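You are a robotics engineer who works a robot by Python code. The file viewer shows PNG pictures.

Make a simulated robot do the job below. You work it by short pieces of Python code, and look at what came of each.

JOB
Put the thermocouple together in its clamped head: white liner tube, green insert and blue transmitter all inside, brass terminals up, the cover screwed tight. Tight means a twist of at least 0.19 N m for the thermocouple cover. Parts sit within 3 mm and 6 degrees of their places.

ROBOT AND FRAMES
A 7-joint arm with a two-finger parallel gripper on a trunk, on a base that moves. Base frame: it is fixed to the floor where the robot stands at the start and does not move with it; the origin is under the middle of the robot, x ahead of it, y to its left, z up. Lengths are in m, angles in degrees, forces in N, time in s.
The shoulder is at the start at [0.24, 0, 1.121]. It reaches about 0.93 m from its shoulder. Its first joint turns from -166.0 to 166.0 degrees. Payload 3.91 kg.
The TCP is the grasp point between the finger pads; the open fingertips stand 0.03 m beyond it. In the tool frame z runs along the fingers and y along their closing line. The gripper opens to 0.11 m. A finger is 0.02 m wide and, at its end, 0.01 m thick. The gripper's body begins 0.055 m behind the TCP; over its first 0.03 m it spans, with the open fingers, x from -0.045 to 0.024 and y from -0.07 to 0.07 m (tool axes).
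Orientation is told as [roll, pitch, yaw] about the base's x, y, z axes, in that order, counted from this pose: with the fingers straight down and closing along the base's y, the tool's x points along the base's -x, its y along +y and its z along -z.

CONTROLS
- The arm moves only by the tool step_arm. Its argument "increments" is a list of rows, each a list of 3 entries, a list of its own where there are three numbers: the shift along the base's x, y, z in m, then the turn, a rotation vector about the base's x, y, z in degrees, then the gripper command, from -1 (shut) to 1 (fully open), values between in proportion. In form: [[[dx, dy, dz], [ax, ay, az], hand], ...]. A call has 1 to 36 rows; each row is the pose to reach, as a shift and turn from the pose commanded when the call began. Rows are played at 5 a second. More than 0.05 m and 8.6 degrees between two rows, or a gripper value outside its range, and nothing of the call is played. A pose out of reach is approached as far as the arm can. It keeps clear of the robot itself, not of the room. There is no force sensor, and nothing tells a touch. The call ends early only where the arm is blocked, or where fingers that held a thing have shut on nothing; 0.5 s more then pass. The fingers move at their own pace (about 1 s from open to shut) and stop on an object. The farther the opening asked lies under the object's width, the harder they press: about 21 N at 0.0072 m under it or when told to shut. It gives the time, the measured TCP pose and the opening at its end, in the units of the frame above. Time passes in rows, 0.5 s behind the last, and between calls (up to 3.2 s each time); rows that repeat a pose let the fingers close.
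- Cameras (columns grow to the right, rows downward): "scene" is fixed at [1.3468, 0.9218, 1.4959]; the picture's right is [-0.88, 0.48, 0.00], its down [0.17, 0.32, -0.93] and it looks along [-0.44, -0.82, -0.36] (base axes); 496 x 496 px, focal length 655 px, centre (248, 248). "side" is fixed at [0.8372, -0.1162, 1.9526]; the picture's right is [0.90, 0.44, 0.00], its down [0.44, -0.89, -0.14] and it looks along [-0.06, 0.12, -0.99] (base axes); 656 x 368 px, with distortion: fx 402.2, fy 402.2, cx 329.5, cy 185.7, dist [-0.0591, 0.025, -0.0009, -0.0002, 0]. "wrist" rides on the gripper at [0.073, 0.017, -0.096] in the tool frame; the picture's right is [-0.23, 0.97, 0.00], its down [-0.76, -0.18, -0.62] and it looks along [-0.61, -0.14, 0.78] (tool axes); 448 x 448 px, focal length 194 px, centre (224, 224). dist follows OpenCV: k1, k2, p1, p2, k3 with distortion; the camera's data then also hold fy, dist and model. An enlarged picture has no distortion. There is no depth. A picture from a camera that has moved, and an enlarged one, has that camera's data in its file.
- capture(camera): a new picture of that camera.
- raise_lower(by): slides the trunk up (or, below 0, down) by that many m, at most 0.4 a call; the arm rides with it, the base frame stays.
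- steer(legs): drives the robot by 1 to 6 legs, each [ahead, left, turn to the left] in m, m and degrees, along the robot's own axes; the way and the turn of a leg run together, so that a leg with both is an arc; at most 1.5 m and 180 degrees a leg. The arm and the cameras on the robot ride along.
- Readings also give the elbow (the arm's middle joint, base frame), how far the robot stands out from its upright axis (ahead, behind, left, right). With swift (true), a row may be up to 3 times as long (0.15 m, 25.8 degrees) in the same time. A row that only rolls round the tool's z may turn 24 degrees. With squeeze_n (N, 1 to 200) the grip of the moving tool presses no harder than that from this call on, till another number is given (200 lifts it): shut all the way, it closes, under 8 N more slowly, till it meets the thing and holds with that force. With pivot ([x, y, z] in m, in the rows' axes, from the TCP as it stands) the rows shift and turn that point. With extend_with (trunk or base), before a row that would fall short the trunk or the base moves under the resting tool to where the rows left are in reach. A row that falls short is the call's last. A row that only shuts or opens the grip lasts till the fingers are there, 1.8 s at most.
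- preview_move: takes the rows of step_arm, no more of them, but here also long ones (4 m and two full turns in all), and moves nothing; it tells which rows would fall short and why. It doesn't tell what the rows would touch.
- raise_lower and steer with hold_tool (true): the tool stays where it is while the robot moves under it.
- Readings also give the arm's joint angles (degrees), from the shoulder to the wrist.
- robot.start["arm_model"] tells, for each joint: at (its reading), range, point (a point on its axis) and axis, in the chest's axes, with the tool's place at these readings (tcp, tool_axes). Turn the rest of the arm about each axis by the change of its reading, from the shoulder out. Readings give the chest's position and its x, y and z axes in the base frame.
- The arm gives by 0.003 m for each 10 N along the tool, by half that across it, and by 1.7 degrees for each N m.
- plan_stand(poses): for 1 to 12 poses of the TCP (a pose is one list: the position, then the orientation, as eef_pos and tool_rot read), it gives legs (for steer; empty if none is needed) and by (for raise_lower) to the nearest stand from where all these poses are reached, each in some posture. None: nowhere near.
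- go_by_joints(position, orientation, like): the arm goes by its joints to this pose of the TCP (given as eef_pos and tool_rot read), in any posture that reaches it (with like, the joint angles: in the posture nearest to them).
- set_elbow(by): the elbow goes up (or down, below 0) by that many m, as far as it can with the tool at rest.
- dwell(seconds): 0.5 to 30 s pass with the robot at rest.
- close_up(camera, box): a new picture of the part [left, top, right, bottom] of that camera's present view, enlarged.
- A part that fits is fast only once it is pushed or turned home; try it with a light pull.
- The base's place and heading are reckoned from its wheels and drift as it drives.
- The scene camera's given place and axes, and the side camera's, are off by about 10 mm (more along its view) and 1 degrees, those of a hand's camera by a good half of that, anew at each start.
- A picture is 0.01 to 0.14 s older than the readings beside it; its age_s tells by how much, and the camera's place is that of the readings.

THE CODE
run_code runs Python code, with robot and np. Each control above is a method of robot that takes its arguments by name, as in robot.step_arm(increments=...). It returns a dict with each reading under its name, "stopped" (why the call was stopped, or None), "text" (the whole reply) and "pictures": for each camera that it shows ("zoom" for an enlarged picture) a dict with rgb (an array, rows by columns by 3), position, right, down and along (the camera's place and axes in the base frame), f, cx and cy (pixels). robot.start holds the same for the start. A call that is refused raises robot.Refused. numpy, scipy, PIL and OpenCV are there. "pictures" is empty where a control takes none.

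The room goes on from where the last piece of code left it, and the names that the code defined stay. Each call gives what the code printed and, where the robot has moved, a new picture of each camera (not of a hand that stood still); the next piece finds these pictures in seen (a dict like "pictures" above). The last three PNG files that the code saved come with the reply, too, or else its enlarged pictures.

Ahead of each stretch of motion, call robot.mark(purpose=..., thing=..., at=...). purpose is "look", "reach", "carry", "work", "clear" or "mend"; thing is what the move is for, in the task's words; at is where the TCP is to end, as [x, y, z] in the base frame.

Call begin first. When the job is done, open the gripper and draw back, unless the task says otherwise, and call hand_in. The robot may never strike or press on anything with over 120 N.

Request:
begin()

```text
The code runs in /workdir/runs/start0.
clock: 0.0
eef_pos: [0.5246, 0.1148, 1.2828]
tool_rot: [0.1, -0.2, 0.0]
finger_gap: 0.1102
joint angles: [45.8, 119.0, -47.2, 108.5, -44.8, 114.1, -95.6]
elbow: [0.4717, -0.2012, 1.3161]
trunk travel left (down, up): [-0.636, 0.046]
robot x, y, heading: [0.0017, 0.002, -0.1]
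stands out: [0.57, 0.34, 0.34, 0.34]
chest position: [0.1399, -0.0006, 1.1193]
chest axes: [[1.0, 0.0, 0.0], [0.0, 1.0, 0.0], [0.0, 0.0, 1.0]]
at 0 s; pictures: scene, wrist, side
```

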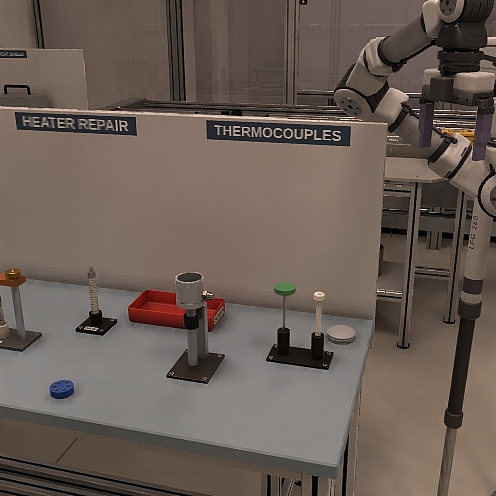

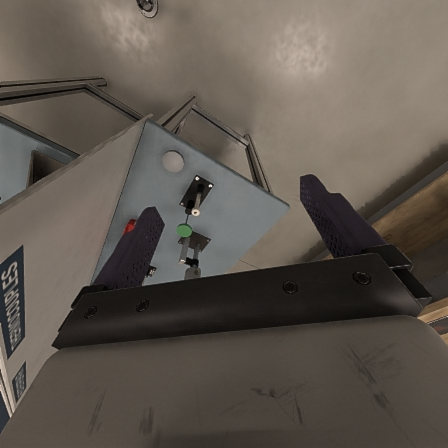

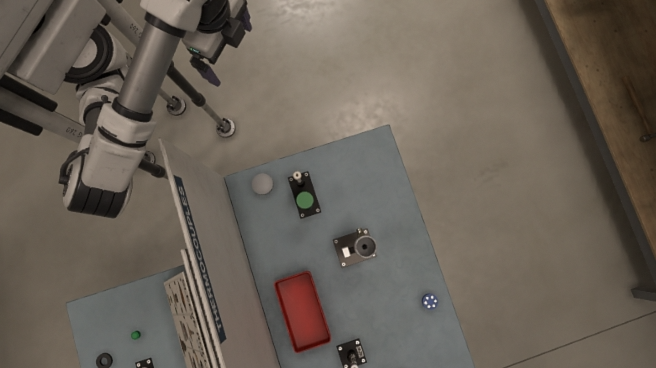

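```python
import json
from PIL import Image
print({k:v for k,v in robot.start.items() if k not in('pictures',)})
for c,p in robot.start['pictures'].items():
    print(c,{k:v for k,v in p.items() if k!='rgb'})
Z={}
def zoom(cam,box,name):
    r=robot.close_up(camera=cam,box=box)
    p=r['pictures']['zoom']
    Z[name]=p
    Image.fromarray(p['rgb']).save(name+'.png')
    return p
p=zoom('scene',[150,255,260,395],'sc_head');print({k:v for k,v in p.items() if k!='rgb'},p['rgb'].shape)
p=zoom('scene',[255,270,365,380],'sc_rack')
p=zoom('side',[240,150,400,280],'si_a');print({k:v for k,v in p.items() if k!='rgb'},p['rgb'].shape)
```

```text
{'stopped': None, 'text': 'clock: 0.0\neef_pos: [0.5246, 0.1148, 1.2828]\ntool_rot: [0.1, -0.2, 0.0]\nfinger_gap: 0.1102\njoint angles: [45.8, 119.0, -47.2, 108.5, -44.8, 114.1, -95.6]\nelbow: [0.4717, -0.2012, 1.3161]\ntrunk travel left (down, up): [-0.636, 0.046]\nrobot x, y, heading: [0.0017, 0.002, -0.1]\nstands out: [0.57, 0.34, 0.34, 0.34]\nchest position: [0.1399, -0.0006, 1.1193]\nchest axes: [[1.0, 0.0, 0.0], [0.0, 1.0, 0.0], [0.0, 0.0, 1.0]]', 'clock': 0.0, 'eef_pos': [0.5246, 0.1148, 1.2828], 'tool_rot': [0.1, -0.2, 0.0], 'finger_gap': 0.1102, 'joint angles': [45.8, 119.0, -47.2, 108.5, -44.8, 114.1, -95.6], 'elbow': [0.4717, -0.2012, 1.3161], 'trunk travel left (down, up)': [-0.636, 0.046], 'robot x, y, heading': [0.0017, 0.002, -0.1], 'stands out': [0.57, 0.34, 0.34, 0.34], 'chest position': [0.1399, -0.0006, 1.1193], 'chest axes': [[1.0, 0.0, 0.0], [0.0, 1.0, 0.0], [0.0, 0.0, 1.0]], 'arm_model': {'at': [45.83, 119.04, -47.18, 108.52, -44.84, 114.06, -95.6], 'range': [[-164.0, 164.0], [-66.0, 124.0], [-147.0, 147.0], [2.0, 147.0], [-164.0, 164.0], [-115.0, 115.0], [-172.0, 172.0]], 'point': [[0.1, 0.0, 0.1], [0.1, 0.0, 0.0],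 [0.1658, -0.0677, 0.0524], [0.3297, -0.1994, 0.1957], [0.3635, -0.1074, 0.2658], [0.3849, 0.115, 0.3659], [0.3851, 0.1151, 0.2959]], 'axis': [[0.0, 0.0, -1.0], [-0.7173, -0.6967, 0.0], [0.6091, -0.6271, 0.4854], [-0.7356, -0.2181, 0.6413], [0.0875, 0.9082, 0.4093], [-0.9953, 0.0972, -0.0029], [0.0031, 0.0013, -1.0]], 'slides': [False, False, False, False, False, False, False], 'tcp': [0.3856, 0.1152, 0.161], 'tool_axes': [[-1.0, -0.0005, -0.0031], [-0.0005, 1.0, 0.0013], [0.0031, 0.0013, -1.0]]}}
scene {'position': array([1.3468, 0.9218, 1.4959]), 'right': array([-0.8796,  0.4758,  0.    ]), 'down': array([ 0.1736,  0.3209, -0.9311]), 'along': array([-0.443 , -0.8189, -0.3649]), 'f': 654.8, 'cx': 248.0, 'cy': 248.0, 'age_s': 0.098}
wrist {'position': array([0.4523, 0.1318, 1.3791]), 'right': array([0.2272, 0.9739, 0.0024]), 'down': array([ 0.7593, -0.1787,  0.6258]), 'along': array([ 0.6099, -0.1404, -0.78  ]), 'f': 194.4, 'cx': 224.0, 'cy': 224.0, 'age_s': 0.04}
side {'position': array([ 0.8372, -0.1162,  1.9526]), 'right': array([0.8981, 0.4398, 0.    ]), 'down': array([ 0.4356, -0.8894, -0.1385]), 'along': array([-0.0609,  0.1244, -0.9904]), 'f': 402.2, 'cx': 329.5, 'cy': 185.7, 'fy': 402.2, 'dist': array([-0.0591,  0.025 , -0.0009, -0.0002,  0.    ]), 'model': 'radial', 'age_s': 0.05}
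{'position': array([1.3468, 0.9218, 1.4959]), 'right': array([-0.8796,  0.4758,  0.    ]), 'down': array([ 0.1736,  0.3209, -0.9311]), 'along': array([-0.443 , -0.8189, -0.3649]), 'f': 2319.9, 'cx': 400.3, 'cy': -24.8, 'age_s': 0.098} (496, 496, 3)
{'position': array([ 0.8372, -0.1162,  1.9526]), 'right': array([0.8981, 0.4398, 0.    ]), 'down': array([ 0.4356, -0.8894, -0.1385]), 'along': array([-0.0609,  0.1244, -0.9904]), 'f': 1147.7, 'cx': 355.3, 'cy': 102.0, 'age_s': 0.05} (373, 656, 3)
at 0 s; pictures: sc_head.png, sc_rack.png, si_a.png
```

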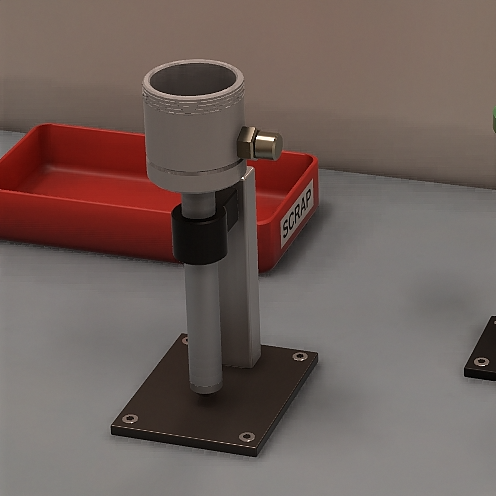

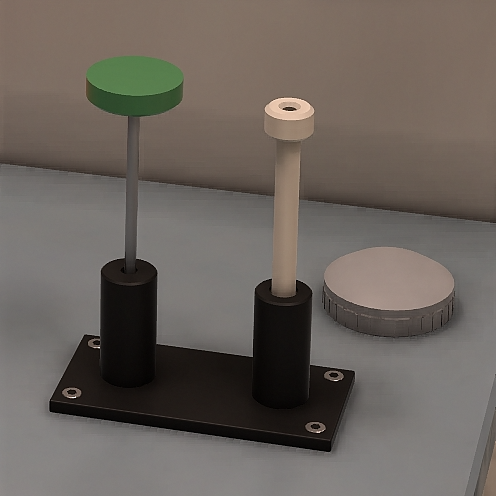

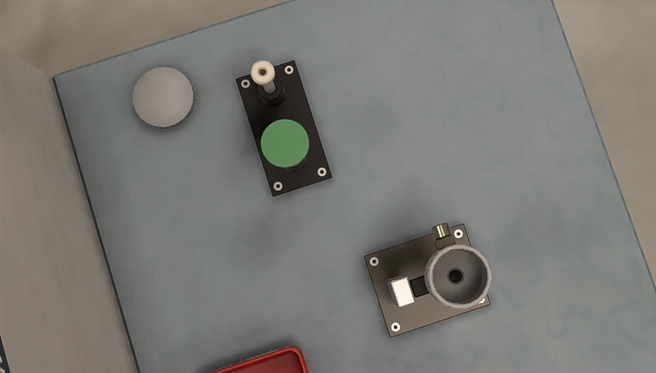

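```python
p=zoom('scene',[25,350,105,430],'sc_tx')
p=zoom('side',[385,275,475,330],'si_tx');print({k:v for k,v in p.items() if k!='rgb'},p['rgb'].shape)
p=zoom('side',[310,217,410,273],'si_head');print({k:v for k,v in p.items() if k!='rgb'},p['rgb'].shape)
```

```text
{'position': array([ 0.8372, -0.1162,  1.9526]), 'right': array([0.8981, 0.4398, 0.    ]), 'down': array([ 0.4356, -0.8894, -0.1385]), 'along': array([-0.0609,  0.1244, -0.9904]), 'f': 2640.7, 'cx': -340.0, 'cy': -589.4, 'age_s': 0.05} (373, 656, 3)
{'position': array([ 0.8372, -0.1162,  1.9526]), 'right': array([0.8981, 0.4398, 0.    ]), 'down': array([ 0.4356, -0.8894, -0.1385]), 'along': array([-0.0609,  0.1244, -0.9904]), 'f': 2626.1, 'cx': 127.4, 'cy': -202.6, 'age_s': 0.05} (373, 656, 3)
at 0 s; pictures: sc_tx.png, si_tx.png, si_head.png
```

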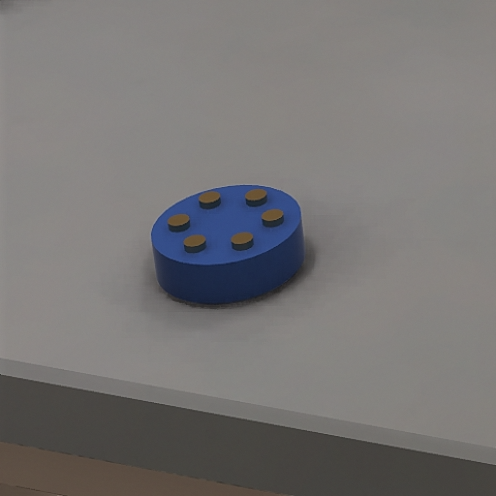

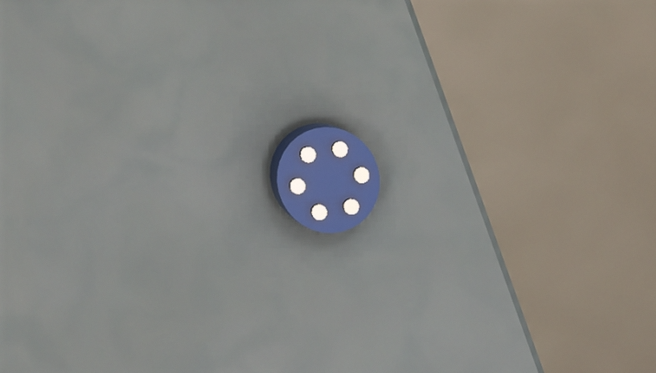

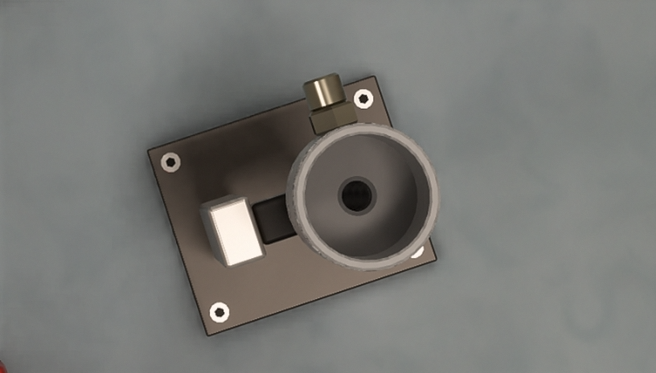

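```python
def ray(p,u,v):
    d=np.array(p['along'])+np.array(p['right'])*(u-p['cx'])/p['f']+np.array(p['down'])*(v-p['cy'])/p.get('fy',p['f'])
    return np.array(p['position'],float),d/np.linalg.norm(d)
def tri(*rays):
    A=np.zeros((3,3));b=np.zeros(3)
    for o,d in rays:
        M=np.eye(3)-np.outer(d,d);A+=M;b+=M@o
    x=np.linalg.solve(A,b)
    return x,[float(np.linalg.norm(np.cross(x-o,d))) for o,d in rays]
def proj(p,X):
    d=np.array(X)-np.array(p['position'])
    z=d@np.array(p['along'])
    return np.array([p['cx']+p['f']*(d@np.array(p['right']))/z,p['cy']+p.get('fy',p['f'])*(d@np.array(p['down']))/z]).T
def onz(p,u,v,z):
    o,d=ray(p,u,v);return o+d*(z-o[2])/d[2]
np.set_printoptions(precision=4,suppress=True,linewidth=150)
for n,a,b in [('head top',('sc_head',193,79),('si_head',366,197)),
 ('green top',('sc_rack',135,76),('si_a',285,143)),
 ('liner top',('sc_rack',289,106),('si_a',262,72)),
 ('cover top',('sc_rack',389,279),('si_a',163,97)),
 ('tx top',('sc_tx',227,224),('si_tx',329,180)),
 ('rack screw',('sc_rack',315,427),('si_a',289,70)),
 ('rack screw',('sc_rack',333,375),('si_a',245,84)),
 ('rack screw',('sc_rack',71,393),('si_a',322,172)),
 ('head screw',('sc_head',247,436),('si_head',363,99)),
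 ('head screw',('sc_head',300,356),('si_head',170,162)),
 ]:
    print(n,tri(ray(Z[a[0]],*a[1:]),ray(Z[b[0]],*b[1:])))
p=zoom('side',[240,160,340,222],'si_rack')
p=zoom('wrist',[140,140,240,290],'w0');print({k:v for k,v in p.items() if k!='rgb'},p['rgb'].shape)
```

```text
head top (array([ 0.9195, -0.0897,  1.0101]), [0.0013402172903147459, 0.0013402172903147346])
green top (array([ 0.7385, -0.0515,  0.9668]), [0.0008132960626716857, 0.0008132960626716717])
liner top (array([ 0.6918, -0.0041,  0.9619]), [0.000541575097632315, 0.0005415750976322261])
cover top (array([ 0.5956, -0.0545,  0.8301]), [0.00030301679266298844, 0.00030301679266299083])
tx top (array([ 1.1594, -0.1419,  0.8224]), [0.00029182685486679174, 0.00029182685486649527])
rack screw (array([0.6935, 0.0259, 0.8223]), [0.0006186849894988681, 0.0006186849894990262])
rack screw (array([ 0.6609, -0.0063,  0.8222]), [5.8089744153599776e-05, 5.8089744153831484e-05])
rack screw (array([ 0.7689, -0.0512,  0.8201]), [0.00018079339924152973, 0.0001807933992412694])
head screw (array([ 0.9156, -0.0466,  0.819 ]), [0.00015057649971711302, 0.0001505764997167989])
head screw (array([ 0.8536, -0.1074,  0.8185]), [0.0006151442034859008, 0.0006151442034857581])
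{'position': array([0.4523, 0.1318, 1.3791]), 'right': array([0.2272, 0.9739, 0.0024]), 'down': array([ 0.7593, -0.1787,  0.6258]), 'along': array([ 0.6099, -0.1404, -0.78  ]), 'f': 580.6, 'cx': 325.5, 'cy': 250.9, 'age_s': 0.04} (448, 448, 3)
at 0 s; pictures: si_rack.png, w0.png
```

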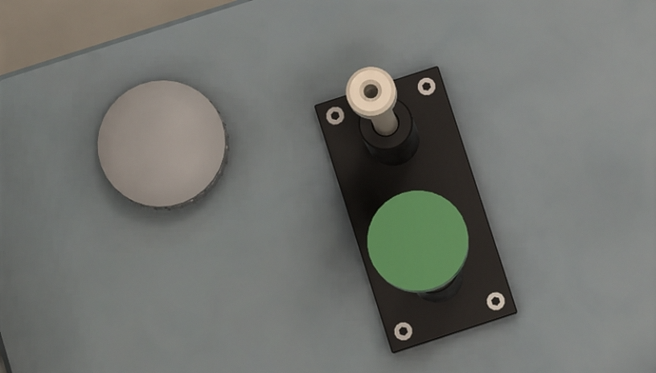

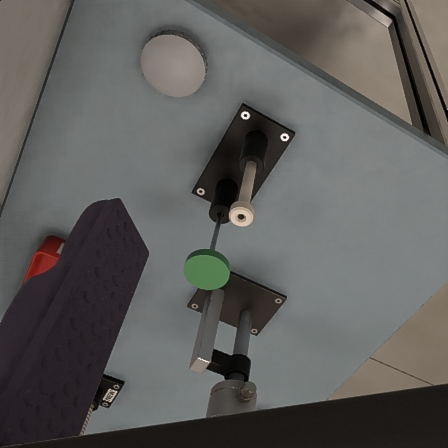

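```python
import cv2
S=robot.start['pictures']
def undist(p,u,v):
    if 'dist' not in p: return u,v
    K=np.array([[p['f'],0,p['cx']],[0,p['fy'],p['cy']],[0,0,1]])
    q=cv2.undistortPoints(np.array([[[u,v]]],float),K,np.array(p['dist']),P=K)[0,0];return q
for n,uv in [('corner front',(390,125)),('corner back',(226,175)),('edge front',(472,367)),('edge back',(277,367))]:
    print(n,onz(S['side'],*undist(S['side'],*uv),0.812))
print('wall top corner',tri(ray(S['scene'],386,124),ray(S['side'],*undist(S['side'],161,140))))
print('table corner',tri(ray(S['scene'],338,467),ray(S['side'],*undist(S['side'],390,125))))
def size(p,X,px): return px*((np.array(X)-p['position'])@p['along'])/p['f']
H=[0.9195,-0.0897,1.0101];G=[0.7385,-0.0515,0.9668];L=[0.6918,-0.0041,0.9619];C=[0.5956,-0.0545,0.8301];T=[1.1594,-0.1419,0.8224]
print('head OD',size(Z['si_head'],H,149),'ID',size(Z['si_head'],H,126), 'hole',size(Z['si_head'],[.92,-.09,.96],40),size(Z['si_head'],[.92,-.09,.96],30))
print('green',size(Z['si_rack'],G,101),'liner',size(Z['si_rack'],L,50),size(Z['si_rack'],L,14),'cover',size(Z['si_rack'],C,128),'tx',size(Z['si_tx'],T,105))
print('liner dia',size(Z['sc_rack'],L,24),size(Z['sc_rack'],L,49),'rod',size(Z['sc_rack'],G,12),size(Z['sc_rack'],G,97))
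for n,X in zip('HGLC',[H,G,L,C]): print(n,proj(Z['w0'],X))
p=zoom('scene',[295,283,345,333],'sc_lin');print(p['f'])
p=zoom('scene',[165,265,215,315],'sc_head2');print(p['f'])
```

```text
corner front [0.8474 0.2665 0.812 ]
corner back [ 0.4852 -0.0763  0.812 ]
edge front [ 1.3387 -0.252   0.812 ]
edge back [ 0.8582 -0.4843  0.812 ]
wall top corner (array([ 0.4866, -0.0886,  1.2521]), [0.0024205509903751053, 0.002420550990375064])
table corner (array([0.8426, 0.2688, 0.8144]), [0.0056252648529856, 0.005625264852985474])
head OD 0.052864987232017054 ID 0.044704620075396974 hole 0.014946693576025282 0.011210020182018962
green 0.041454612030667214 liner 0.020803758392043098 0.005825052349772067 cover 0.060160154894322415 tx 0.043600468474268184
liner dia 0.010105597317618372 0.020632261190137505 rod 0.005119206909164804 0.041380255849082156
H [219.2987 408.0116]
G [198.139  242.0556]
L [232.0725 185.8698]
C [164.5391  34.9979]
6495.8
6495.8
at 0 s; pictures: sc_lin.png, sc_head2.png
```

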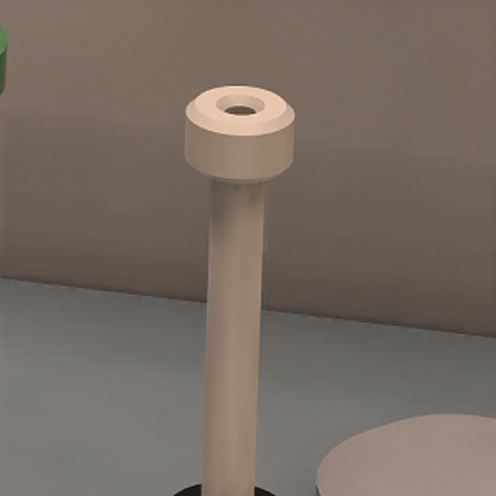

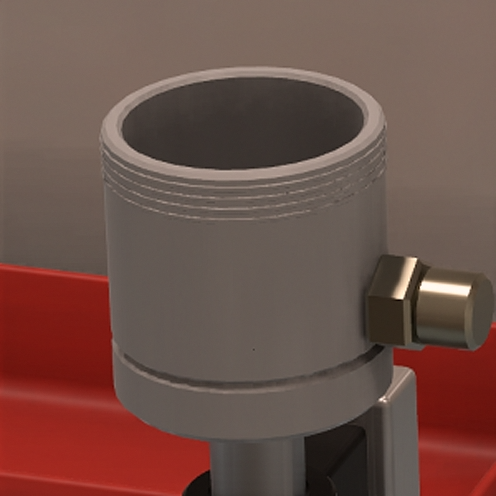

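```python
p=zoom('scene',[400,60,496,170],'sc_grip0');print(p['f'])
for s in (-1,1):
    print(proj(p,[0.5246,0.1148+s*0.06,1.2528]))
p=zoom('scene',[320,0,496,176],'sc_elbow0');print(proj(p,[0.4717, -0.2012, 1.3161]))
p=zoom('side',[0,0,330,230],'si_robot0');print(proj(p,[0.4717, -0.2012, 1.3161]))
for s in (-1,1):
    print(proj(p,[0.5246,0.1148+s*0.06,1.2528]))
```

```text
2952.6
[166.5183 353.6134]
[397.6693 414.8027]
[113.5346 235.3314]
[177.1124 305.2698]
[359.8318 135.9705]
[407.9224  49.149 ]
at 0 s; pictures: sc_grip0.png, sc_elbow0.png, si_robot0.png
```

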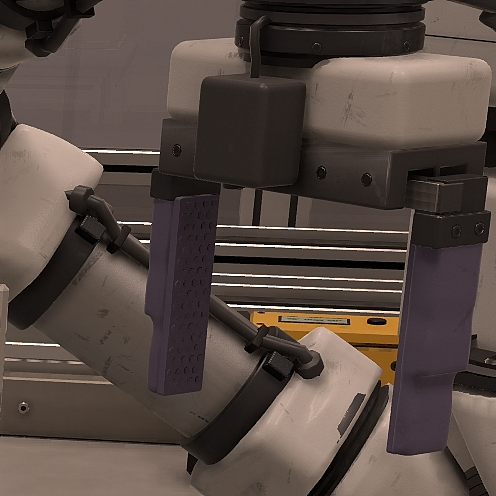

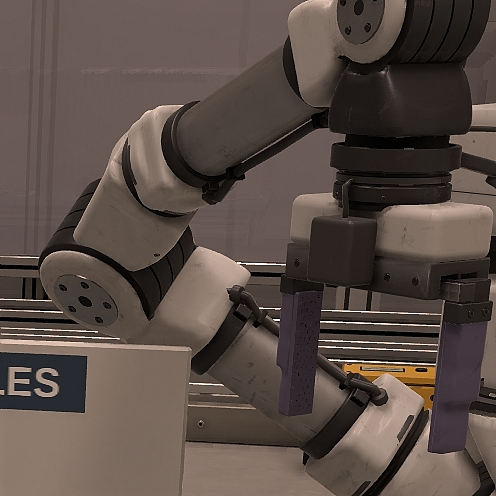

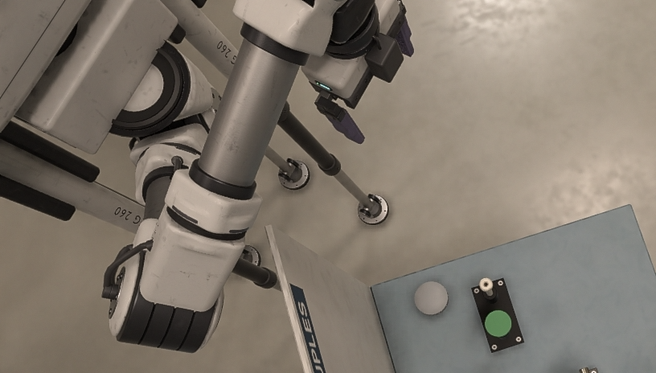

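```python
from scipy.spatial.transform import Rotation as Rot
R0=np.diag([-1.,1,-1])
def toolR(rpy): return Rot.from_euler('xyz',rpy,degrees=True).as_matrix()@R0
P0=np.array(robot.start['eef_pos']);Rt0=toolR(robot.start['tool_rot'])
tips={(sx,sy):P0+Rt0@np.array([sx*0.01,sy*0.0551,0.03]) for sx in(-1,1) for sy in (-1,1)}
p=zoom('wrist',[100,190,190,280],'w0_fl')
for k in tips: print(k,proj(p,tips[k]))
p=zoom('wrist',[285,165,375,255],'w0_fr')
for k in tips: print(k,proj(p,tips[k]))
p=zoom('side',[150,10,290,90],'si_f')
for k in tips: print(k,proj(p,tips[k]))
```

```text
(-1, -1) [302.1264 147.0878]
(-1, 1) [992.4675  12.5149]
(1, -1) [246.1054  44.8605]
(1, 1) [ 993.6848 -114.3463]
(-1, -1) [-618.6736  271.5878]
(-1, 1) [ 71.6675 137.0149]
(1, -1) [-674.6946  169.3605]
(1, 1) [72.8848 10.1537]
(-1, -1) [349.1368 332.9398]
(-1, 1) [475.2789 103.8748]
(1, -1) [305.7188 312.3247]
(1, 1) [432.4283  84.0262]
at 0 s; pictures: w0_fl.png, w0_fr.png, si_f.png
```

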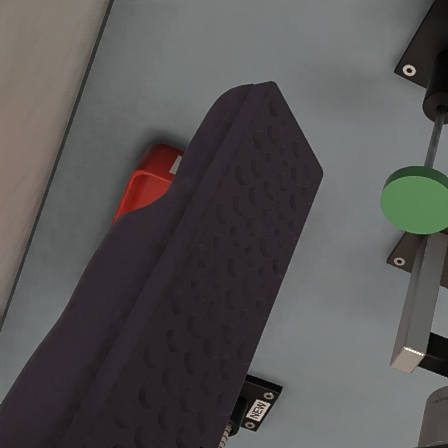

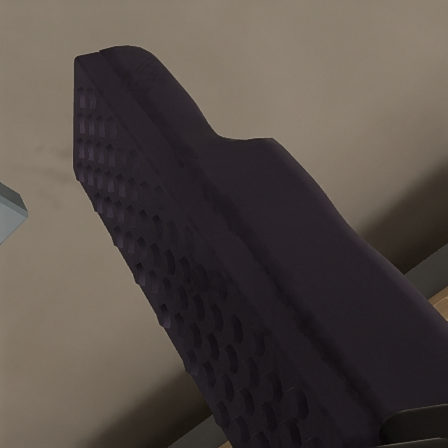

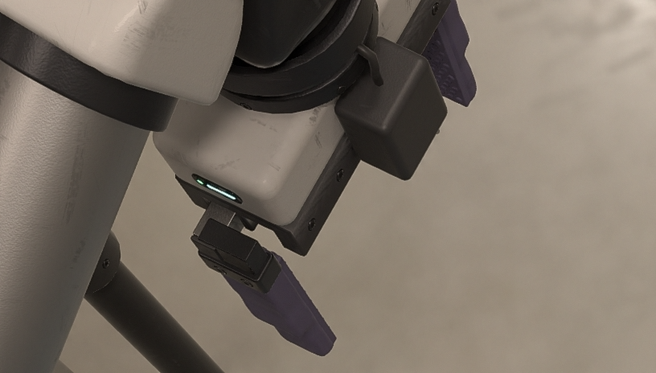

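```python
from scipy.optimize import least_squares
# camera frames: columns right, down, along
def camR(p):
    M=np.array([p['right'],p['down'],p['along']],float).T
    U,_,Vt=np.linalg.svd(M);return U@Vt
def corr(p,c):
    R=camR(p);q=dict(p)
    q['position']=np.array(p['position'])+R@c[:3]
    R2=R@Rot.from_rotvec(c[3:]).as_matrix()
    q['right'],q['down'],q['along']=R2.T
    return q
def camof(n): return 'scene' if n.startswith('sc') else 'side' if n.startswith('si') else 'wrist'
obs0={
'H':[('sc_head',193,79),('si_head',366,197)],
'G':[('sc_rack',135,76),('si_a',285,143),('si_rack',418,241),('w0',206.5,271)],
'L':[('sc_rack',289,106),('si_rack',371,91),('w0',241,216)],
'C':[('sc_rack',389,279),('si_rack',162,143),('w0',173,66)],
'T':[('sc_tx',227,224),('si_tx',329,180)],
'r1':[('sc_rack',315,427),('si_rack',427,86),('w0',284.5,137)],
'r2':[('sc_rack',333,375),('si_rack',335,115),('w0',245,115.5)],
'r3':[('sc_rack',71,393),('si_rack',495,301)],
'r4':[('sc_rack',97,343),('si_rack',403,331),('w0',200.5,191.5)],
'h1':[('sc_head',247,436),('si_head',363,99),('w0',278,301)],
'h2':[('sc_head',300,356),('si_head',170,162)],
'h3':[('sc_head',129,418),('w0',254,331)],
'h4':[('si_head',219,312),('w0',194.5,306),('sc_head',189,341)],
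}
tipobs=[('w0_fl',(1,-1),274,81),('w0_fl',(-1,-1),324,175),('w0_fr',(1,1),76,56),('w0_fr',(-1,1),74,174),
('sc_grip0',(-1,-1),164,395),('sc_grip0',(1,-1),201,389),('sc_grip0',(-1,1),388,452),('si_f',(-1,-1),336,338),('si_f',(-1,1),466,106)]
names=list(obs0)
X0=np.array([tri(*[ray(Z[o[0]],*o[1:]) for o in obs0[n]])[0] for n in names])
sig={'scene':[.007,.007,.014,.012,.012,.012],'side':[.007,.007,.014,.012,.012,.012],'wrist':[.004,.004,.007,.007,.007,.007]}
def res(x):
    c={'scene':x[:6],'side':x[6:12],'wrist':x[12:18]};X=x[18:].reshape(-1,3);r=[]
    for k in c: r+=list(c[k]/np.array(sig[k]))
    for n,Xi in zip(names,X):
        for o in obs0[n]:
            r+=list((proj(corr(Z[o[0]],c[camof(o[0])]),Xi)-o[1:])/1.0)
    for o in tipobs:
        Xi=P0+Rt0@np.array([o[1][0]*0.0092,o[1][1]*0.0551,0.03])
        r+=list((proj(corr(Z[o[0]],c[camof(o[0])]),Xi)-o[2:])/3.0)
    zs=X[5:,2];r+=list((zs-zs.mean())/0.0003)
    return np.array(r)
sol=least_squares(res,np.r_[np.zeros(18),X0.ravel()])
print(sol.cost,np.round(sol.fun,1))
x=sol.x;CC={'scene':x[:6],'side':x[6:12],'wrist':x[12:18]}
for k in CC: print(k,CC[k][:3],np.degrees(CC[k][3:]))
cov=np.linalg.inv(sol.jac.T@sol.jac)
PT=dict(zip(names,x[18:].reshape(-1,3)))
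for n,s in zip(names,np.sqrt(np.diag(cov))[18:].reshape(-1,3)): print(n,PT[n],s)
si=corr(S['side'],CC['side']);sc=corr(S['scene'],CC['scene']);wr=corr(S['wrist'],CC['wrist'])
zt=PT['r1'][2]-0.007
for n,uv in [('corner front',(390,125)),('corner back',(226,175)),('edge front',(472,367)),('edge back',(277,367))]:
    print(n,onz(si,*undist(S['side'],*uv),zt))
print('wall top corner',tri(ray(sc,386,124),ray(si,*undist(S['side'],161,140))))
for z in (0,0.4,0.8,0.9):
    print(z,[onz(si,*undist(S['side'],*uv),z) for uv in [(535,0),(640,285)]],[onz(wr,*uv,z) for uv in [(447,165),(365,222)]])
```

```text
14.233248423852286 [-0.3 -1.   2.   1.1  0.3  0.9  0.5 -0.3  0.2  0.2  0.2 -0.8 -0.4 -1.1 -0.7  0.2 -0.7 -0.3  0.6  0.   0.3  0.3 -0.2  0.4 -0.2  0.  -0.3 -0.4 -0.4
  0.9  0.2  0.5 -0.4 -0.2 -0.4  1.3 -0.4  0.1 -0.2 -0.4 -0.1  0.1 -0.4 -0.1 -0.4 -0.4 -0.3  0.  -0.1 -0.   0.2 -0.4  0.1  0.1  0.2  0.5  0.2 -0.7
  0.4 -0.6  0.5  0.2  0.  -0.1  0.2  0.1 -0.  -0.4 -0.3  0.3 -0.2  0.   0.2 -0.5  0.2 -0.   0.1  0.1  0.   0.1 -0.2  0.1  0.4  0.3  0.2 -0.1  0.6
 -0.6  0.2  0.6 -0.4 -1.  -0.   1.2  0.3 -1.5  0.4 -0.3  0.   0.  -1.2 -0.8  0.2 -0.7 -0.1  0.5  0.1  0.2 -0.3  0.   0.2  0.   0.  -0.3]
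scene [-0.0023 -0.0069  0.0274] [0.7225 0.1845 0.6478]
side [ 0.0038 -0.0024  0.0032] [ 0.1366  0.1128 -0.5189]
wrist [-0.0015 -0.0045 -0.0047] [ 0.0959 -0.276  -0.1332]
H [ 0.9193 -0.082   1.0392] [0.0029 0.0024 0.0018]
G [ 0.7442 -0.0465  0.9952] [0.0019 0.0019 0.002 ]
L [ 0.699  -0.0005  0.9895] [0.0016 0.0016 0.002 ]
C [ 0.6067 -0.0497  0.8637] [0.0016 0.0021 0.003 ]
T [ 1.1508 -0.1299  0.8639] [0.0047 0.0037 0.0031]
r1 [0.7016 0.0285 0.8562] [0.0019 0.002  0.003 ]
r2 [ 0.6702 -0.0026  0.8562] [0.0018 0.002  0.003 ]
r3 [ 0.7745 -0.0458  0.856 ] [0.0023 0.0024 0.003 ]
r4 [ 0.7432 -0.0766  0.8561] [0.0022 0.0025 0.003 ]
h1 [ 0.9165 -0.0404  0.8562] [0.0031 0.0027 0.003 ]
h2 [ 0.8567 -0.0993  0.8561] [0.0028 0.0028 0.003 ]
h3 [ 0.9619 -0.0864  0.8561] [0.0034 0.0031 0.0031]
h4 [ 0.9019 -0.1447  0.856 ] [0.0031 0.0031 0.0031]
corner front [0.848  0.2618 0.8492]
corner back [ 0.5016 -0.0725  0.8492]
edge front [ 1.3266 -0.2349  0.8492]
edge back [ 0.8647 -0.4627  0.8492]
wall top corner (array([ 0.4965, -0.084 ,  1.2679]), [0.0007319875904121386, 0.000731987590412165])
0 [array([1.2582, 1.5358, 0.    ]), array([2.2963, 0.3792, 0.    ])] [array([1.3505, 1.5853, 0.    ]), array([1.7833, 1.1162, 0.    ])]
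0.4 [array([1.1723, 1.1978, 0.4   ]), array([1.9974, 0.2785, 0.4   ])] [array([1.0882, 1.164 , 0.4   ]), array([1.3955, 0.8309, 0.4   ])]
0.8 [array([1.0864, 0.8597, 0.8   ]), array([1.6986, 0.1777, 0.8   ])] [array([0.8259, 0.7427, 0.8   ]), array([1.0078, 0.5456, 0.8   ])]
0.9 [array([1.0649, 0.7752, 0.9   ]), array([1.6238, 0.1525, 0.9   ])] [array([0.7604, 0.6374, 0.9   ]), array([0.9109, 0.4742, 0.9   ])]
at 0 s; pictures: none, as the robot has not moved
```

```python
AM=robot.start['arm_model']
def fk(q):
    R=np.eye(3);t=np.zeros(3);pts=[]
    for i in range(7):
        p=np.array(AM['point'][i]);a=np.array(AM['axis'][i]);a/=np.linalg.norm(a)
        pts.append(R@p+t)
        Ri=Rot.from_rotvec(a*np.radians(q[i]-AM['at'][i])).as_matrix()
        t=t+R@(p-Ri@p);R=R@Ri
    return R@np.array(AM['tcp'])+t,R@np.array(AM['tool_axes']).T,np.array(pts)
O=np.array([0.5016,-0.0725]);U=np.array([0.694,-0.720]);V=np.array([0.720,0.694])
def uv(p): d=np.array(p)[...,:2]-O;return np.stack([d@U,d@V],-1)
def xy(u,v): return O+u*U+v*V
def R2(a): a=np.radians(a);return np.array([[np.cos(a),-np.sin(a)],[np.sin(a),np.cos(a)]])
sh=np.array([.24,0,1.121]);el=np.array([0.4717,-0.2012,1.3161]);wrp=np.array([.5248,.115,1.485])
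sph=[(sh+(el-sh)*s,0.06) for s in np.linspace(0,1,10)]+[(el,0.075)]+[(el+(wrp-el)*s,0.055) for s in np.linspace(0,1,10)]+[(np.array([.5248,.115,1.3]),0.09)]
def wall_d(p):
    u,v=uv(p);return np.linalg.norm([max(0,-u),max(0,v,-0.025-v),max(0,p[2]-1.27)])
def simulate(legs):
    pos=np.zeros(2);h=0;m=[];path=[]
    for l in legs:
        mm=9
        for i in range(50):
            pos=pos+R2(h+l[2]/100)@np.array(l[:2])/50;h+=l[2]/50
            mm=min(mm,min(wall_d(np.r_[pos+R2(h)@c[:2],c[2]])-r for c,r in sph));path.append(pos)
        m.append(mm)
    return m,pos,uv(pos),h,uv(np.array(path))[:,0].min()
print('now',min(wall_d(c)-r for c,r in sph))
goal=xy(-0.39,0.60);turn=-60
for back,dv in [(0.15,0),(0.18,0),(0.2,0),(0.2,0.02),(0.22,0.0)]:
    p1=-back*U+dv*V
    ch=goal-p1;a=np.radians(abs(turn))/2
    w=R2(-turn/2)@ch*a/np.sin(a)
    legs=[[*p1,0],[*w,turn]]
    print(back,dv,np.round(legs,3).tolist(),simulate(legs))
poses=[[*PT['L'][:2],1.01,0,0,-23],[*PT['H'][:2],1.22,0,0,-23],[*PT['T'][:2],0.885,0,0,-23],[*PT['C'][:2],0.885,0,0,44]]
print(robot.plan_stand(poses=poses)['text'])
```

```text
now 0.022440809610963328
0.15 0 [[-0.104, 0.108, 0.0], [0.425, 0.87, -60.0]] ([np.float64(0.022440809610963328), np.float64(0.029151903600649676)], array([0.663 , 0.6247]), array([-0.39,  0.6 ]), -60.00000000000006, np.float64(-0.6061755476331787))
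0.18 0 [[-0.125, 0.13, 0.0], [0.455, 0.862, -60.0]] ([np.float64(0.0224408096109633), np.float64(0.051065722537918926)], array([0.663 , 0.6247]), array([-0.39,  0.6 ]), -60.00000000000006, np.float64(-0.6268599632394173))
0.2 0 [[-0.139, 0.144, 0.0], [0.475, 0.856, -60.0]] ([np.float64(0.022440809610963328), np.float64(0.06486307621700445)], array([0.663 , 0.6247]), array([-0.39,  0.6 ]), -60.00000000000006, np.float64(-0.641155596912245))
0.2 0.02 [[-0.124, 0.158, 0.0], [0.47, 0.836, -60.0]] ([np.float64(0.015832667169981024), np.float64(0.06449394812129926)], array([0.663 , 0.6247]), array([-0.39,  0.6 ]), -60.00000000000006, np.float64(-0.6390044101748297))
0.22 0.0 [[-0.153, 0.158, 0.0], [0.496, 0.85, -60.0]] ([np.float64(0.022440809610963328), np.float64(0.07855352606240058)], array([0.663 , 0.6247]), array([-0.39,  0.6 ]), -60.00000000000006, np.float64(-0.6558567902151184))
legs: [[0.45, 0.375, 0.0], [0.0, 0.0, -15.0]]
by: 0.0
at 0 s; pictures: scene, wrist, side
```

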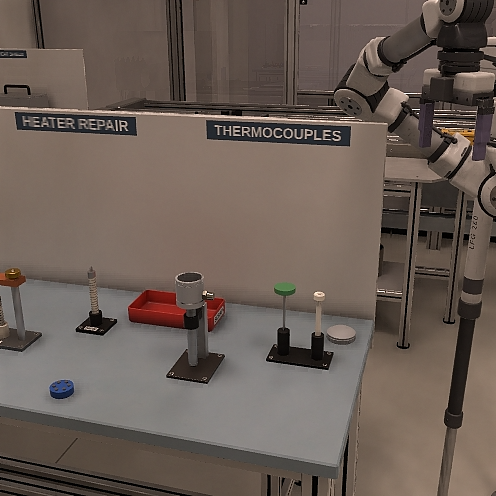

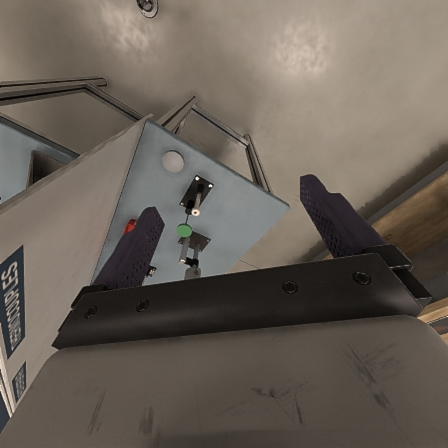

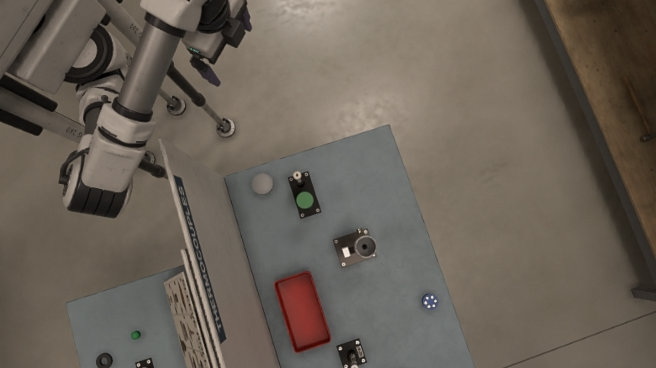

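```python
# keep sharp fixed-camera pictures of the untouched parts
for cam,box,n in [('scene',[255,275,338,358],'sc_rack6'),('scene',[150,255,233,338],'sc_head6'),('scene',[152,310,235,393],'sc_hbase6'),('scene',[262,300,362,385],'sc_rbase6')]:
    Z[n]=robot.close_up(camera=cam,box=box)['pictures']['zoom']
end=np.r_[np.array([0.663,0.6247])+R2(-60)@P0[:2],P0[2]]
robot.mark(purpose='reach',thing='white liner tube',at=end.tolist())
r=robot.steer(legs=[[-0.125,0.13,0.0],[0.455,0.862,-60.0]])
print(r['text']);last=r
```

```text
clock: 8.3
eef_pos: [1.021, 0.212, 1.2831]
tool_rot: [0.0, -0.2, -60.3]
finger_gap: 0.1102
joint angles: [45.8, 119.0, -47.2, 108.5, -44.8, 114.1, -95.6]
elbow: [0.7208, 0.1006, 1.3177]
trunk travel left (down, up): [-0.636, 0.046]
robot x, y, heading: [0.6617, 0.6107, -60.1]
stands out: [0.57, 0.34, 0.34, 0.34]
chest position: [0.7299, 0.4887, 1.1202]
chest axes: [[0.4961, -0.8682, 0.0], [0.8682, 0.4961, 0.0005], [-0.0004, -0.0002, 1.0]]
cut short: leg 2
at 8 s; pictures: scene, wrist, side, 021_zoom.png, 022_zoom.png, 023_zoom.png
```

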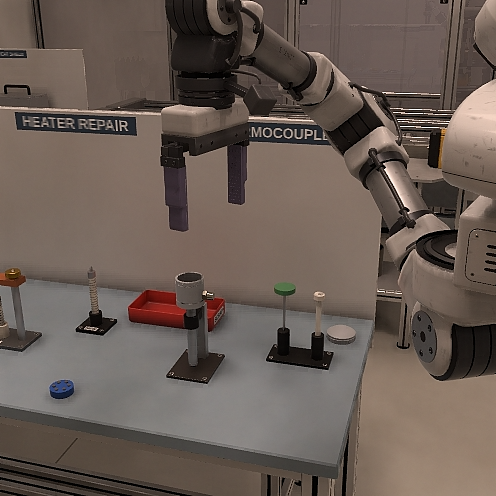

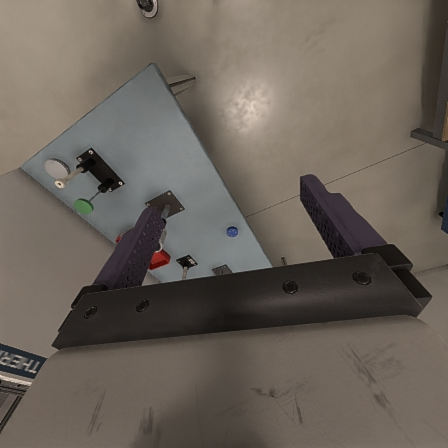

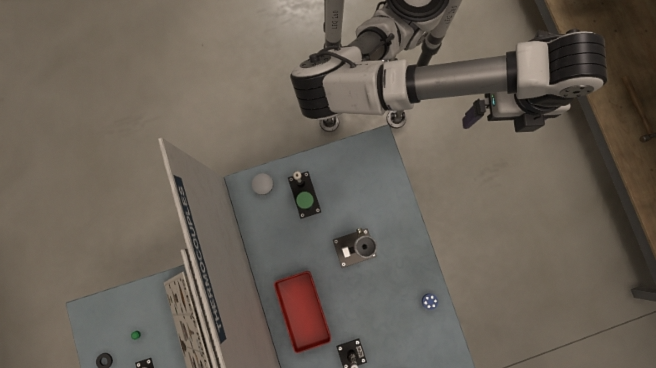

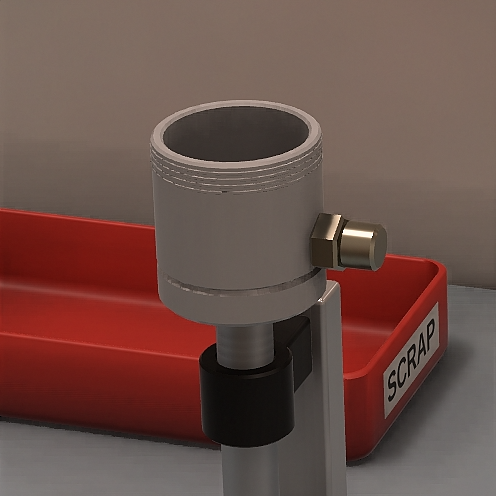

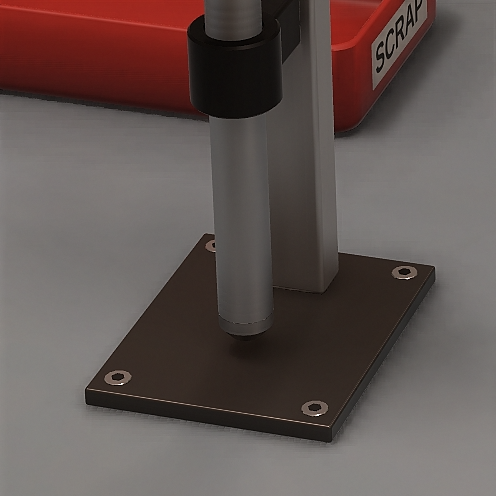

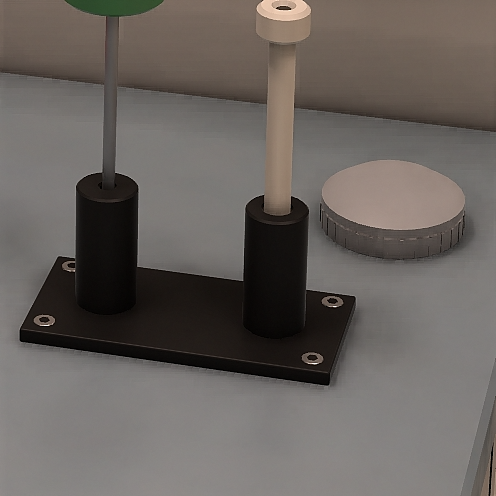

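```python
print({k:v for k,v in r.items() if k not in('pictures','text')})
ST={}
def keep(n,r): ST[n]=(np.array(r['eef_pos']),toolR(r['tool_rot']),r['finger_gap'],r['joint angles'])
keep(0,robot.start);keep(1,r)
def around(cam,X,half,name,c=None):
    p=seen[cam];p=corr(p,CC[cam]);u,v=proj(p,X)
    if 'dist' in p:
        x=(u-p['cx'])/p['f'];y=(v-p['cy'])/p['f'];r2=x*x+y*y;k=1+p['dist'][0]*r2+p['dist'][1]*r2*r2
        u=p['cx']+x*k*p['f'];v=p['cy']+y*k*p['f']
    h,w=p['rgb'].shape[:2];hw=half*w/h
    u=np.clip(u,hw,w-hw);v=np.clip(v,half,h-half)
    return zoom(cam,[int(round(u-hw)),int(round(v-half)),int(round(u+hw)),int(round(v+half))],name)
p=around('scene',ST[1][0]+[0,0,0.0],55,'sc_grip1')
p=zoom('wrist',[38,130,132,224],'w1_rack')
p=zoom('wrist',[140,160,245,265],'w1_head')
```

```text
{'stopped': None, 'clock': 8.3, 'eef_pos': [1.021, 0.212, 1.2831], 'tool_rot': [0.0, -0.2, -60.3], 'finger_gap': 0.1102, 'joint angles': [45.8, 119.0, -47.2, 108.5, -44.8, 114.1, -95.6], 'elbow': [0.7208, 0.1006, 1.3177], 'trunk travel left (down, up)': [-0.636, 0.046], 'robot x, y, heading': [0.6617, 0.6107, -60.1], 'stands out': [0.57, 0.34, 0.34, 0.34], 'chest position': [0.7299, 0.4887, 1.1202], 'chest axes': [[0.4961, -0.8682, 0.0], [0.8682, 0.4961, 0.0005], [-0.0004, -0.0002, 1.0]], 'cut short': 'leg 2'}
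at 8 s; pictures: sc_grip1.png, w1_rack.png, w1_head.png
```

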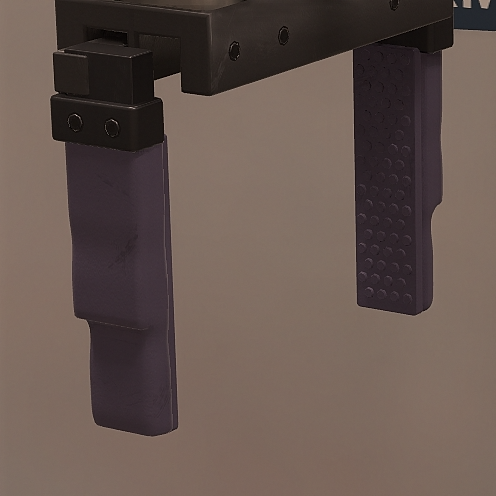

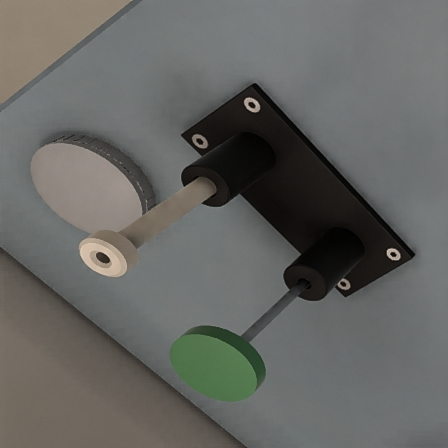

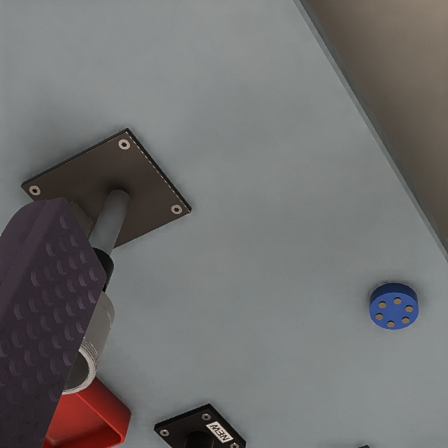

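```python
from scipy.ndimage import map_coordinates,gaussian_filter
for n,k in(('w0',0),('w1_rack',1)):
    print(ST[k][1].T@(Z[n]['position']-ST[k][0]),Rot.from_matrix(ST[k][1].T@camR(Z[n])).as_rotvec(degrees=True))
def poseof(n): return int(n[1:].split('_')[0])
PAR={'scene':CC['scene'].copy(),'side':CC['side'].copy(),'wrist':CC['wrist'].copy(),'p0':np.zeros(6),'p1':np.zeros(6),'fing':np.array([0.0092,0.0,0.03])}
PRI={k:(np.zeros(6),np.array(sig[k])) for k in sig}
for k in('scene','side'): PRI[k]=(np.zeros(6),np.array([.015,.015,.02,.015,.015,.015]))
PRI['p0']=(np.zeros(6),np.array([.02,.02,.001,.002,.002,.02]))
PN=np.array([.0005]*3+[.0015]*3)
PRI['p1']=(np.zeros(6),PN)
PRI['fing']=(np.array([0.0092,0,0.03]),np.array([.001,.0005,.0005]))
rad={'H':0.0222,'G':0.020,'L':0.003,'C':0.029,'T':0.021}
for n in PT: PAR[n]=np.r_[PT[n],rad.get(n,0.0037)]
def posecorr(k,P):
    c=P['p%d'%k];Rr=Rot.from_rotvec(c[3:]).as_matrix();p0=ST[k][0]
    return Rr,p0+c[:3]-Rr@p0
def tool(k,P=None):
    P=P or PAR;Rr,t=posecorr(k,P);return Rr@ST[k][0]+t,Rr@ST[k][1]
def cam(n,P=None):
    P=P or PAR
    q=corr(Z[n],P[camof(n)])
    if camof(n)=='wrist':
        Rr,t=posecorr(poseof(n),P)
        q['position']=Rr@q['position']+t
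        for a in('right','down','along'): q[a]=Rr@q[a]
    return q
PO=[(n,*o,1.0) for n in obs0 for o in obs0[n]]
PO+=[('L','w1_rack',102.5,257.5,1),('G','w1_rack',214.5,367,1),('r1','w1_rack',252,105,1),('r2','w1_rack',200,141.5,1),('r3','w1_rack',393.5,254.5,1),('h1','w1_head',124,145,1),('h2','w1_head',35,190,1),('h3','w1_head',176.5,209.5,1),('T','w1_head',394,311,1)]
TO=[(0,*o) for o in tipobs]+[(1,'sc_grip1',(-1,-1),357,306),(1,'sc_grip1',(1,-1),416,316),(1,'sc_grip1',(1,1),179,428)]
EO=[]  # edge observations (circle fn name, picture, pts, sigma)
EXTRA=[]
def circ(name,P):
    if name in CF: return CF[name](P)
    c=P[name];return c[:3],np.array([0,0,1.]),c[3]
CF={}
def edge_res(q,c,nrm,rr,pts):
    Rm=np.array([q['right'],q['down'],q['along']])
    def g(p):
        d=np.c_[(p[:,0]-q['cx'])/q['f'],(p[:,1]-q['cy'])/q['f'],np.ones(len(p))]@Rm
        t=((c-q['position'])@nrm)/(d@nrm)
        return np.linalg.norm(q['position']+d*t[:,None]-c,axis=1)-rr
    g0=g(pts);gx=g(pts+[.05,0])-g0;gy=g(pts+[0,.05])-g0
    return g0/np.hypot(gx,gy)*.05
def allres(P,verbose=False):
    r=[];cams={}
    def C_(n):
        if n not in cams: cams[n]=cam(n,P)
        return cams[n]
    for k,(m,s) in PRI.items(): r.append((P[k]-m)/s)
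    for n,pic,u,v,s in PO:
        e=proj(C_(pic),circ(n,P)[0])-[u,v];r.append(e/s)
        if verbose and np.abs(e).max()>1.5: print('pt',n,pic,e)
    for k,pic,(sx,sy),u,v in TO:
        p,Rt=tool(k,P);f=P['fing']
        e=proj(C_(pic),p+Rt@np.array([sx*f[0],sy*(ST[k][2]/2+f[1]),f[2]]))-[u,v];r.append(e/(2.5 if pic[0]=='w' else 1.5))
        if verbose: print('tip',pic,sx,sy,np.round(e,1))
    for n,pic,pts,s in EO:
        e=edge_res(C_(pic),*circ(n,P),pts);r.append(e/s*np.sqrt(4/len(pts)))
        if verbose and np.sqrt(np.mean(e**2))>0.5: print('edge',n,pic,len(pts),round(e.mean(),2),round(e.std(),2))
    zs=np.array([P[n][2] for n in('r1','r2','r3','r4','h1','h2','h3','h4')]);r.append((zs-zs.mean())/0.0003)
    for f in EXTRA: r.append(np.atleast_1d(f(P)))
    return np.concatenate(r)
def solve(keys=None,verbose=True,show=None):
    keys=keys or list(PAR);sz=[len(PAR[k]) for k in keys];ix=np.r_[0,np.cumsum(sz)]
    def un(x):
        P=dict(PAR);P.update({k:x[ix[i]:ix[i+1]].copy() for i,k in enumerate(keys)});return P
    x0=np.concatenate([PAR[k] for k in keys])
    s=least_squares(lambda x:np.r_[allres(un(x)),(x-x0)/0.1],x0,x_scale=0.001,max_nfev=15)
    PAR.update(un(s.x));sd=np.sqrt(np.diag(np.linalg.inv(s.jac.T@s.jac)))
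    if verbose: allres(PAR,True)
    print('cost',s.cost)
    for i,k in enumerate(keys):
        if show is None or k in show: print(k,PAR[k],np.round(sd[ix[i]:ix[i+1]]*1000,2))
solve()
```

```text
[ 0.072   0.0172 -0.0965] [-27.4119 -34.5541  98.745 ]
[ 0.0712  0.0158 -0.0959] [-27.4213 -34.4109  98.7663]
tip w0_fl 1 -1 [ 0.2 -0.2]
tip w0_fl -1 -1 [ 0.7 -0.9]
tip w0_fr 1 1 [-0.8  1. ]
tip w0_fr -1 1 [ 0.3 -1.7]
tip sc_grip0 -1 -1 [-0.2 -0.3]
tip sc_grip0 1 -1 [1.  0.4]
tip sc_grip0 -1 1 [-0.7 -0.5]
tip si_f -1 -1 [-0.1  0.1]
tip si_f -1 1 [0.2 0.3]
tip sc_grip1 -1 -1 [-0.1 -1.2]
tip sc_grip1 1 -1 [ 0.1 -0.8]
tip sc_grip1 1 1 [-0.2  1.2]
cost 14.160796544732543
scene [-0.0126 -0.01    0.0384  0.012   0.0082  0.0111] [2.47 2.17 6.44 2.49 2.97 2.1 ]
side [ 0.0079  0.0034  0.0066  0.0023 -0.0025 -0.0078] [4.14 3.03 5.94 2.85 3.24 3.64]
wrist [-0.0013 -0.0043 -0.006   0.0023 -0.0061 -0.0022] [0.48 0.58 1.3  2.7  2.44 2.28]
p0 [ 0.0044 -0.0055  0.0001 -0.0004  0.0009  0.0004] [4.24 2.23 0.8  1.74 1.77 3.62]
p1 [-0.      0.     -0.     -0.0001 -0.0007  0.0001] [0.5  0.5  0.48 1.4  1.42 1.48]
fing [0.0097 0.0004 0.03  ] [0.18 0.43 0.5 ]
H [ 0.921  -0.087   1.0406  0.0222] [  1.53   2.97   2.24 100.  ]
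G [ 0.7469 -0.0517  0.9968  0.02  ] [  2.6    2.77   2.54 100.  ]
L [ 0.702 -0.006  0.991  0.003] [  2.93   2.49   2.56 100.  ]
C [ 0.6094 -0.0551  0.8658  0.029 ] [  3.73   2.97   3.65 100.  ]
T [ 1.1502 -0.1352  0.8662  0.021 ] [  1.82   3.49   3.67 100.  ]
r1 [0.704  0.0225 0.8585 0.0037] [  2.98   2.35   3.65 100.  ]
r2 [ 0.6727 -0.0083  0.8585  0.0037] [  3.24   2.58   3.66 100.  ]
r3 [ 0.7764 -0.0514  0.8584  0.0037] [  2.47   2.8    3.67 100.  ]
r4 [ 0.7453 -0.0819  0.8585  0.0037] [  2.71   3.04   3.67 100.  ]
h1 [ 0.9177 -0.0461  0.8586  0.0037] [  1.58   2.72   3.67 100.  ]
h2 [ 0.8581 -0.1045  0.8584  0.0037] [  1.96   3.16   3.67 100.  ]
h3 [ 0.9627 -0.0917  0.8585  0.0037] [  1.48   3.13   3.68 100.  ]
h4 [ 0.903  -0.1497  0.8584  0.0037] [  1.8    3.49   3.68 100.  ]
at 8 s; pictures: none, as the robot has not moved
```

```python
from scipy.interpolate import PchipInterpolator
CMD={'p':ST[1][0].copy(),'R':ST[1][1].copy(),'gap':0.11}
def gcmd(gap): return float(np.clip(gap/0.055-1,-1,1))
def smooth_path(pts,rad=0.03):
    pts=[np.array(p,float) for p in pts];out=[pts[0]]
    for a,b,c in zip(pts,pts[1:],pts[2:]):
        r1=min(rad,np.linalg.norm(b-a)/2);r2=min(rad,np.linalg.norm(c-b)/2)
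        s=b+(a-b)/np.linalg.norm(a-b)*r1;e=b+(c-b)/np.linalg.norm(c-b)*r2
        out+=[(1-t)**2*s+2*t*(1-t)*b+t*t*e for t in np.linspace(0,1,12)]
    out.append(pts[-1]);out=np.array(out)
    s=np.r_[0,np.cumsum(np.linalg.norm(np.diff(out,axis=0),axis=1)+1e-9)]
    return out,s
def plan(dps,rv=(0,0,0),gap=None,n=None,rad=0.03,rspan=(0,1),gspan=(0,1)):
    "dps: waypoints as shifts from the commanded pose"
    out,s=smooth_path([np.zeros(3)]+list(dps),rad);rows=[]
    g0=CMD['gap'];g1=g0 if gap is None else gap
    for i in range(1,n+1):
        t=i/n;f=0.5-0.5*np.cos(np.pi*t)
        p=[float(np.interp(f*s[-1],s,out[:,j])) for j in range(3)]
        tr=np.clip((t-rspan[0])/(rspan[1]-rspan[0]),0,1);fr=0.5-0.5*np.cos(np.pi*tr)
        tg=np.clip((t-gspan[0])/(gspan[1]-gspan[0]),0,1)
        rows.append([p,(np.array(rv,float)*fr).tolist(),gcmd(g0+(g1-g0)*tg)])
    return rows
def play(rows,**kw):
    global last,K
    r=robot.step_arm(increments=rows,**kw);last=r
    CMD['p']=CMD['p']+rows[-1][0];CMD['R']=Rot.from_rotvec(rows[-1][1],degrees=True).as_matrix()@CMD['R'];CMD['gap']=(rows[-1][2]+1)*0.055
    K=max(ST)+1;keep(K,r);CM[K]=(CMD['p'].copy(),CMD['R'].copy());RD[K]={k:v for k,v in r.items() if k!='pictures'}
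    print('pose',K,'stopped',r['stopped']);print(r['text']);print('cmd',CMD['p'],rpy(CMD['R']))
    return r
CM={};RD={}
def rpy(R): return Rot.from_matrix(R@R0.T).as_euler('xyz',degrees=True)
def rv_to(rpy_,Rnow=None): return Rot.from_matrix(toolR(rpy_)@(CMD['R'] if Rnow is None else Rnow).T).as_rotvec(degrees=True)
tgt=np.r_[PAR['L'][:2],1.06]
rows=plan([tgt-CMD['p']],rv_to([0,0,-120]),gap=0.045,n=16)
print(robot.preview_move(increments=rows)['text'])
rv=rv_to([0,0,-120]).tolist()
seq=[tgt,np.r_[PAR['L'][:2],1.01],np.r_[PAR['L'][:2],1.12],np.r_[PAR['H'][:2],1.22],np.r_[PAR['H'][:2],1.07],np.r_[PAR['T'][:2],1.05],np.r_[PAR['T'][:2],0.885],np.r_[PAR['H'][:2],1.1],np.r_[PAR['C'][:2],1.0],np.r_[PAR['C'][:2],0.885]]
print(robot.preview_move(increments=[[(s-CMD['p']).tolist(),rv,0] for s in seq])['text'])
```

```text
every row is in reach
every row is in reach
at 8 s; pictures: scene, wrist, side
```

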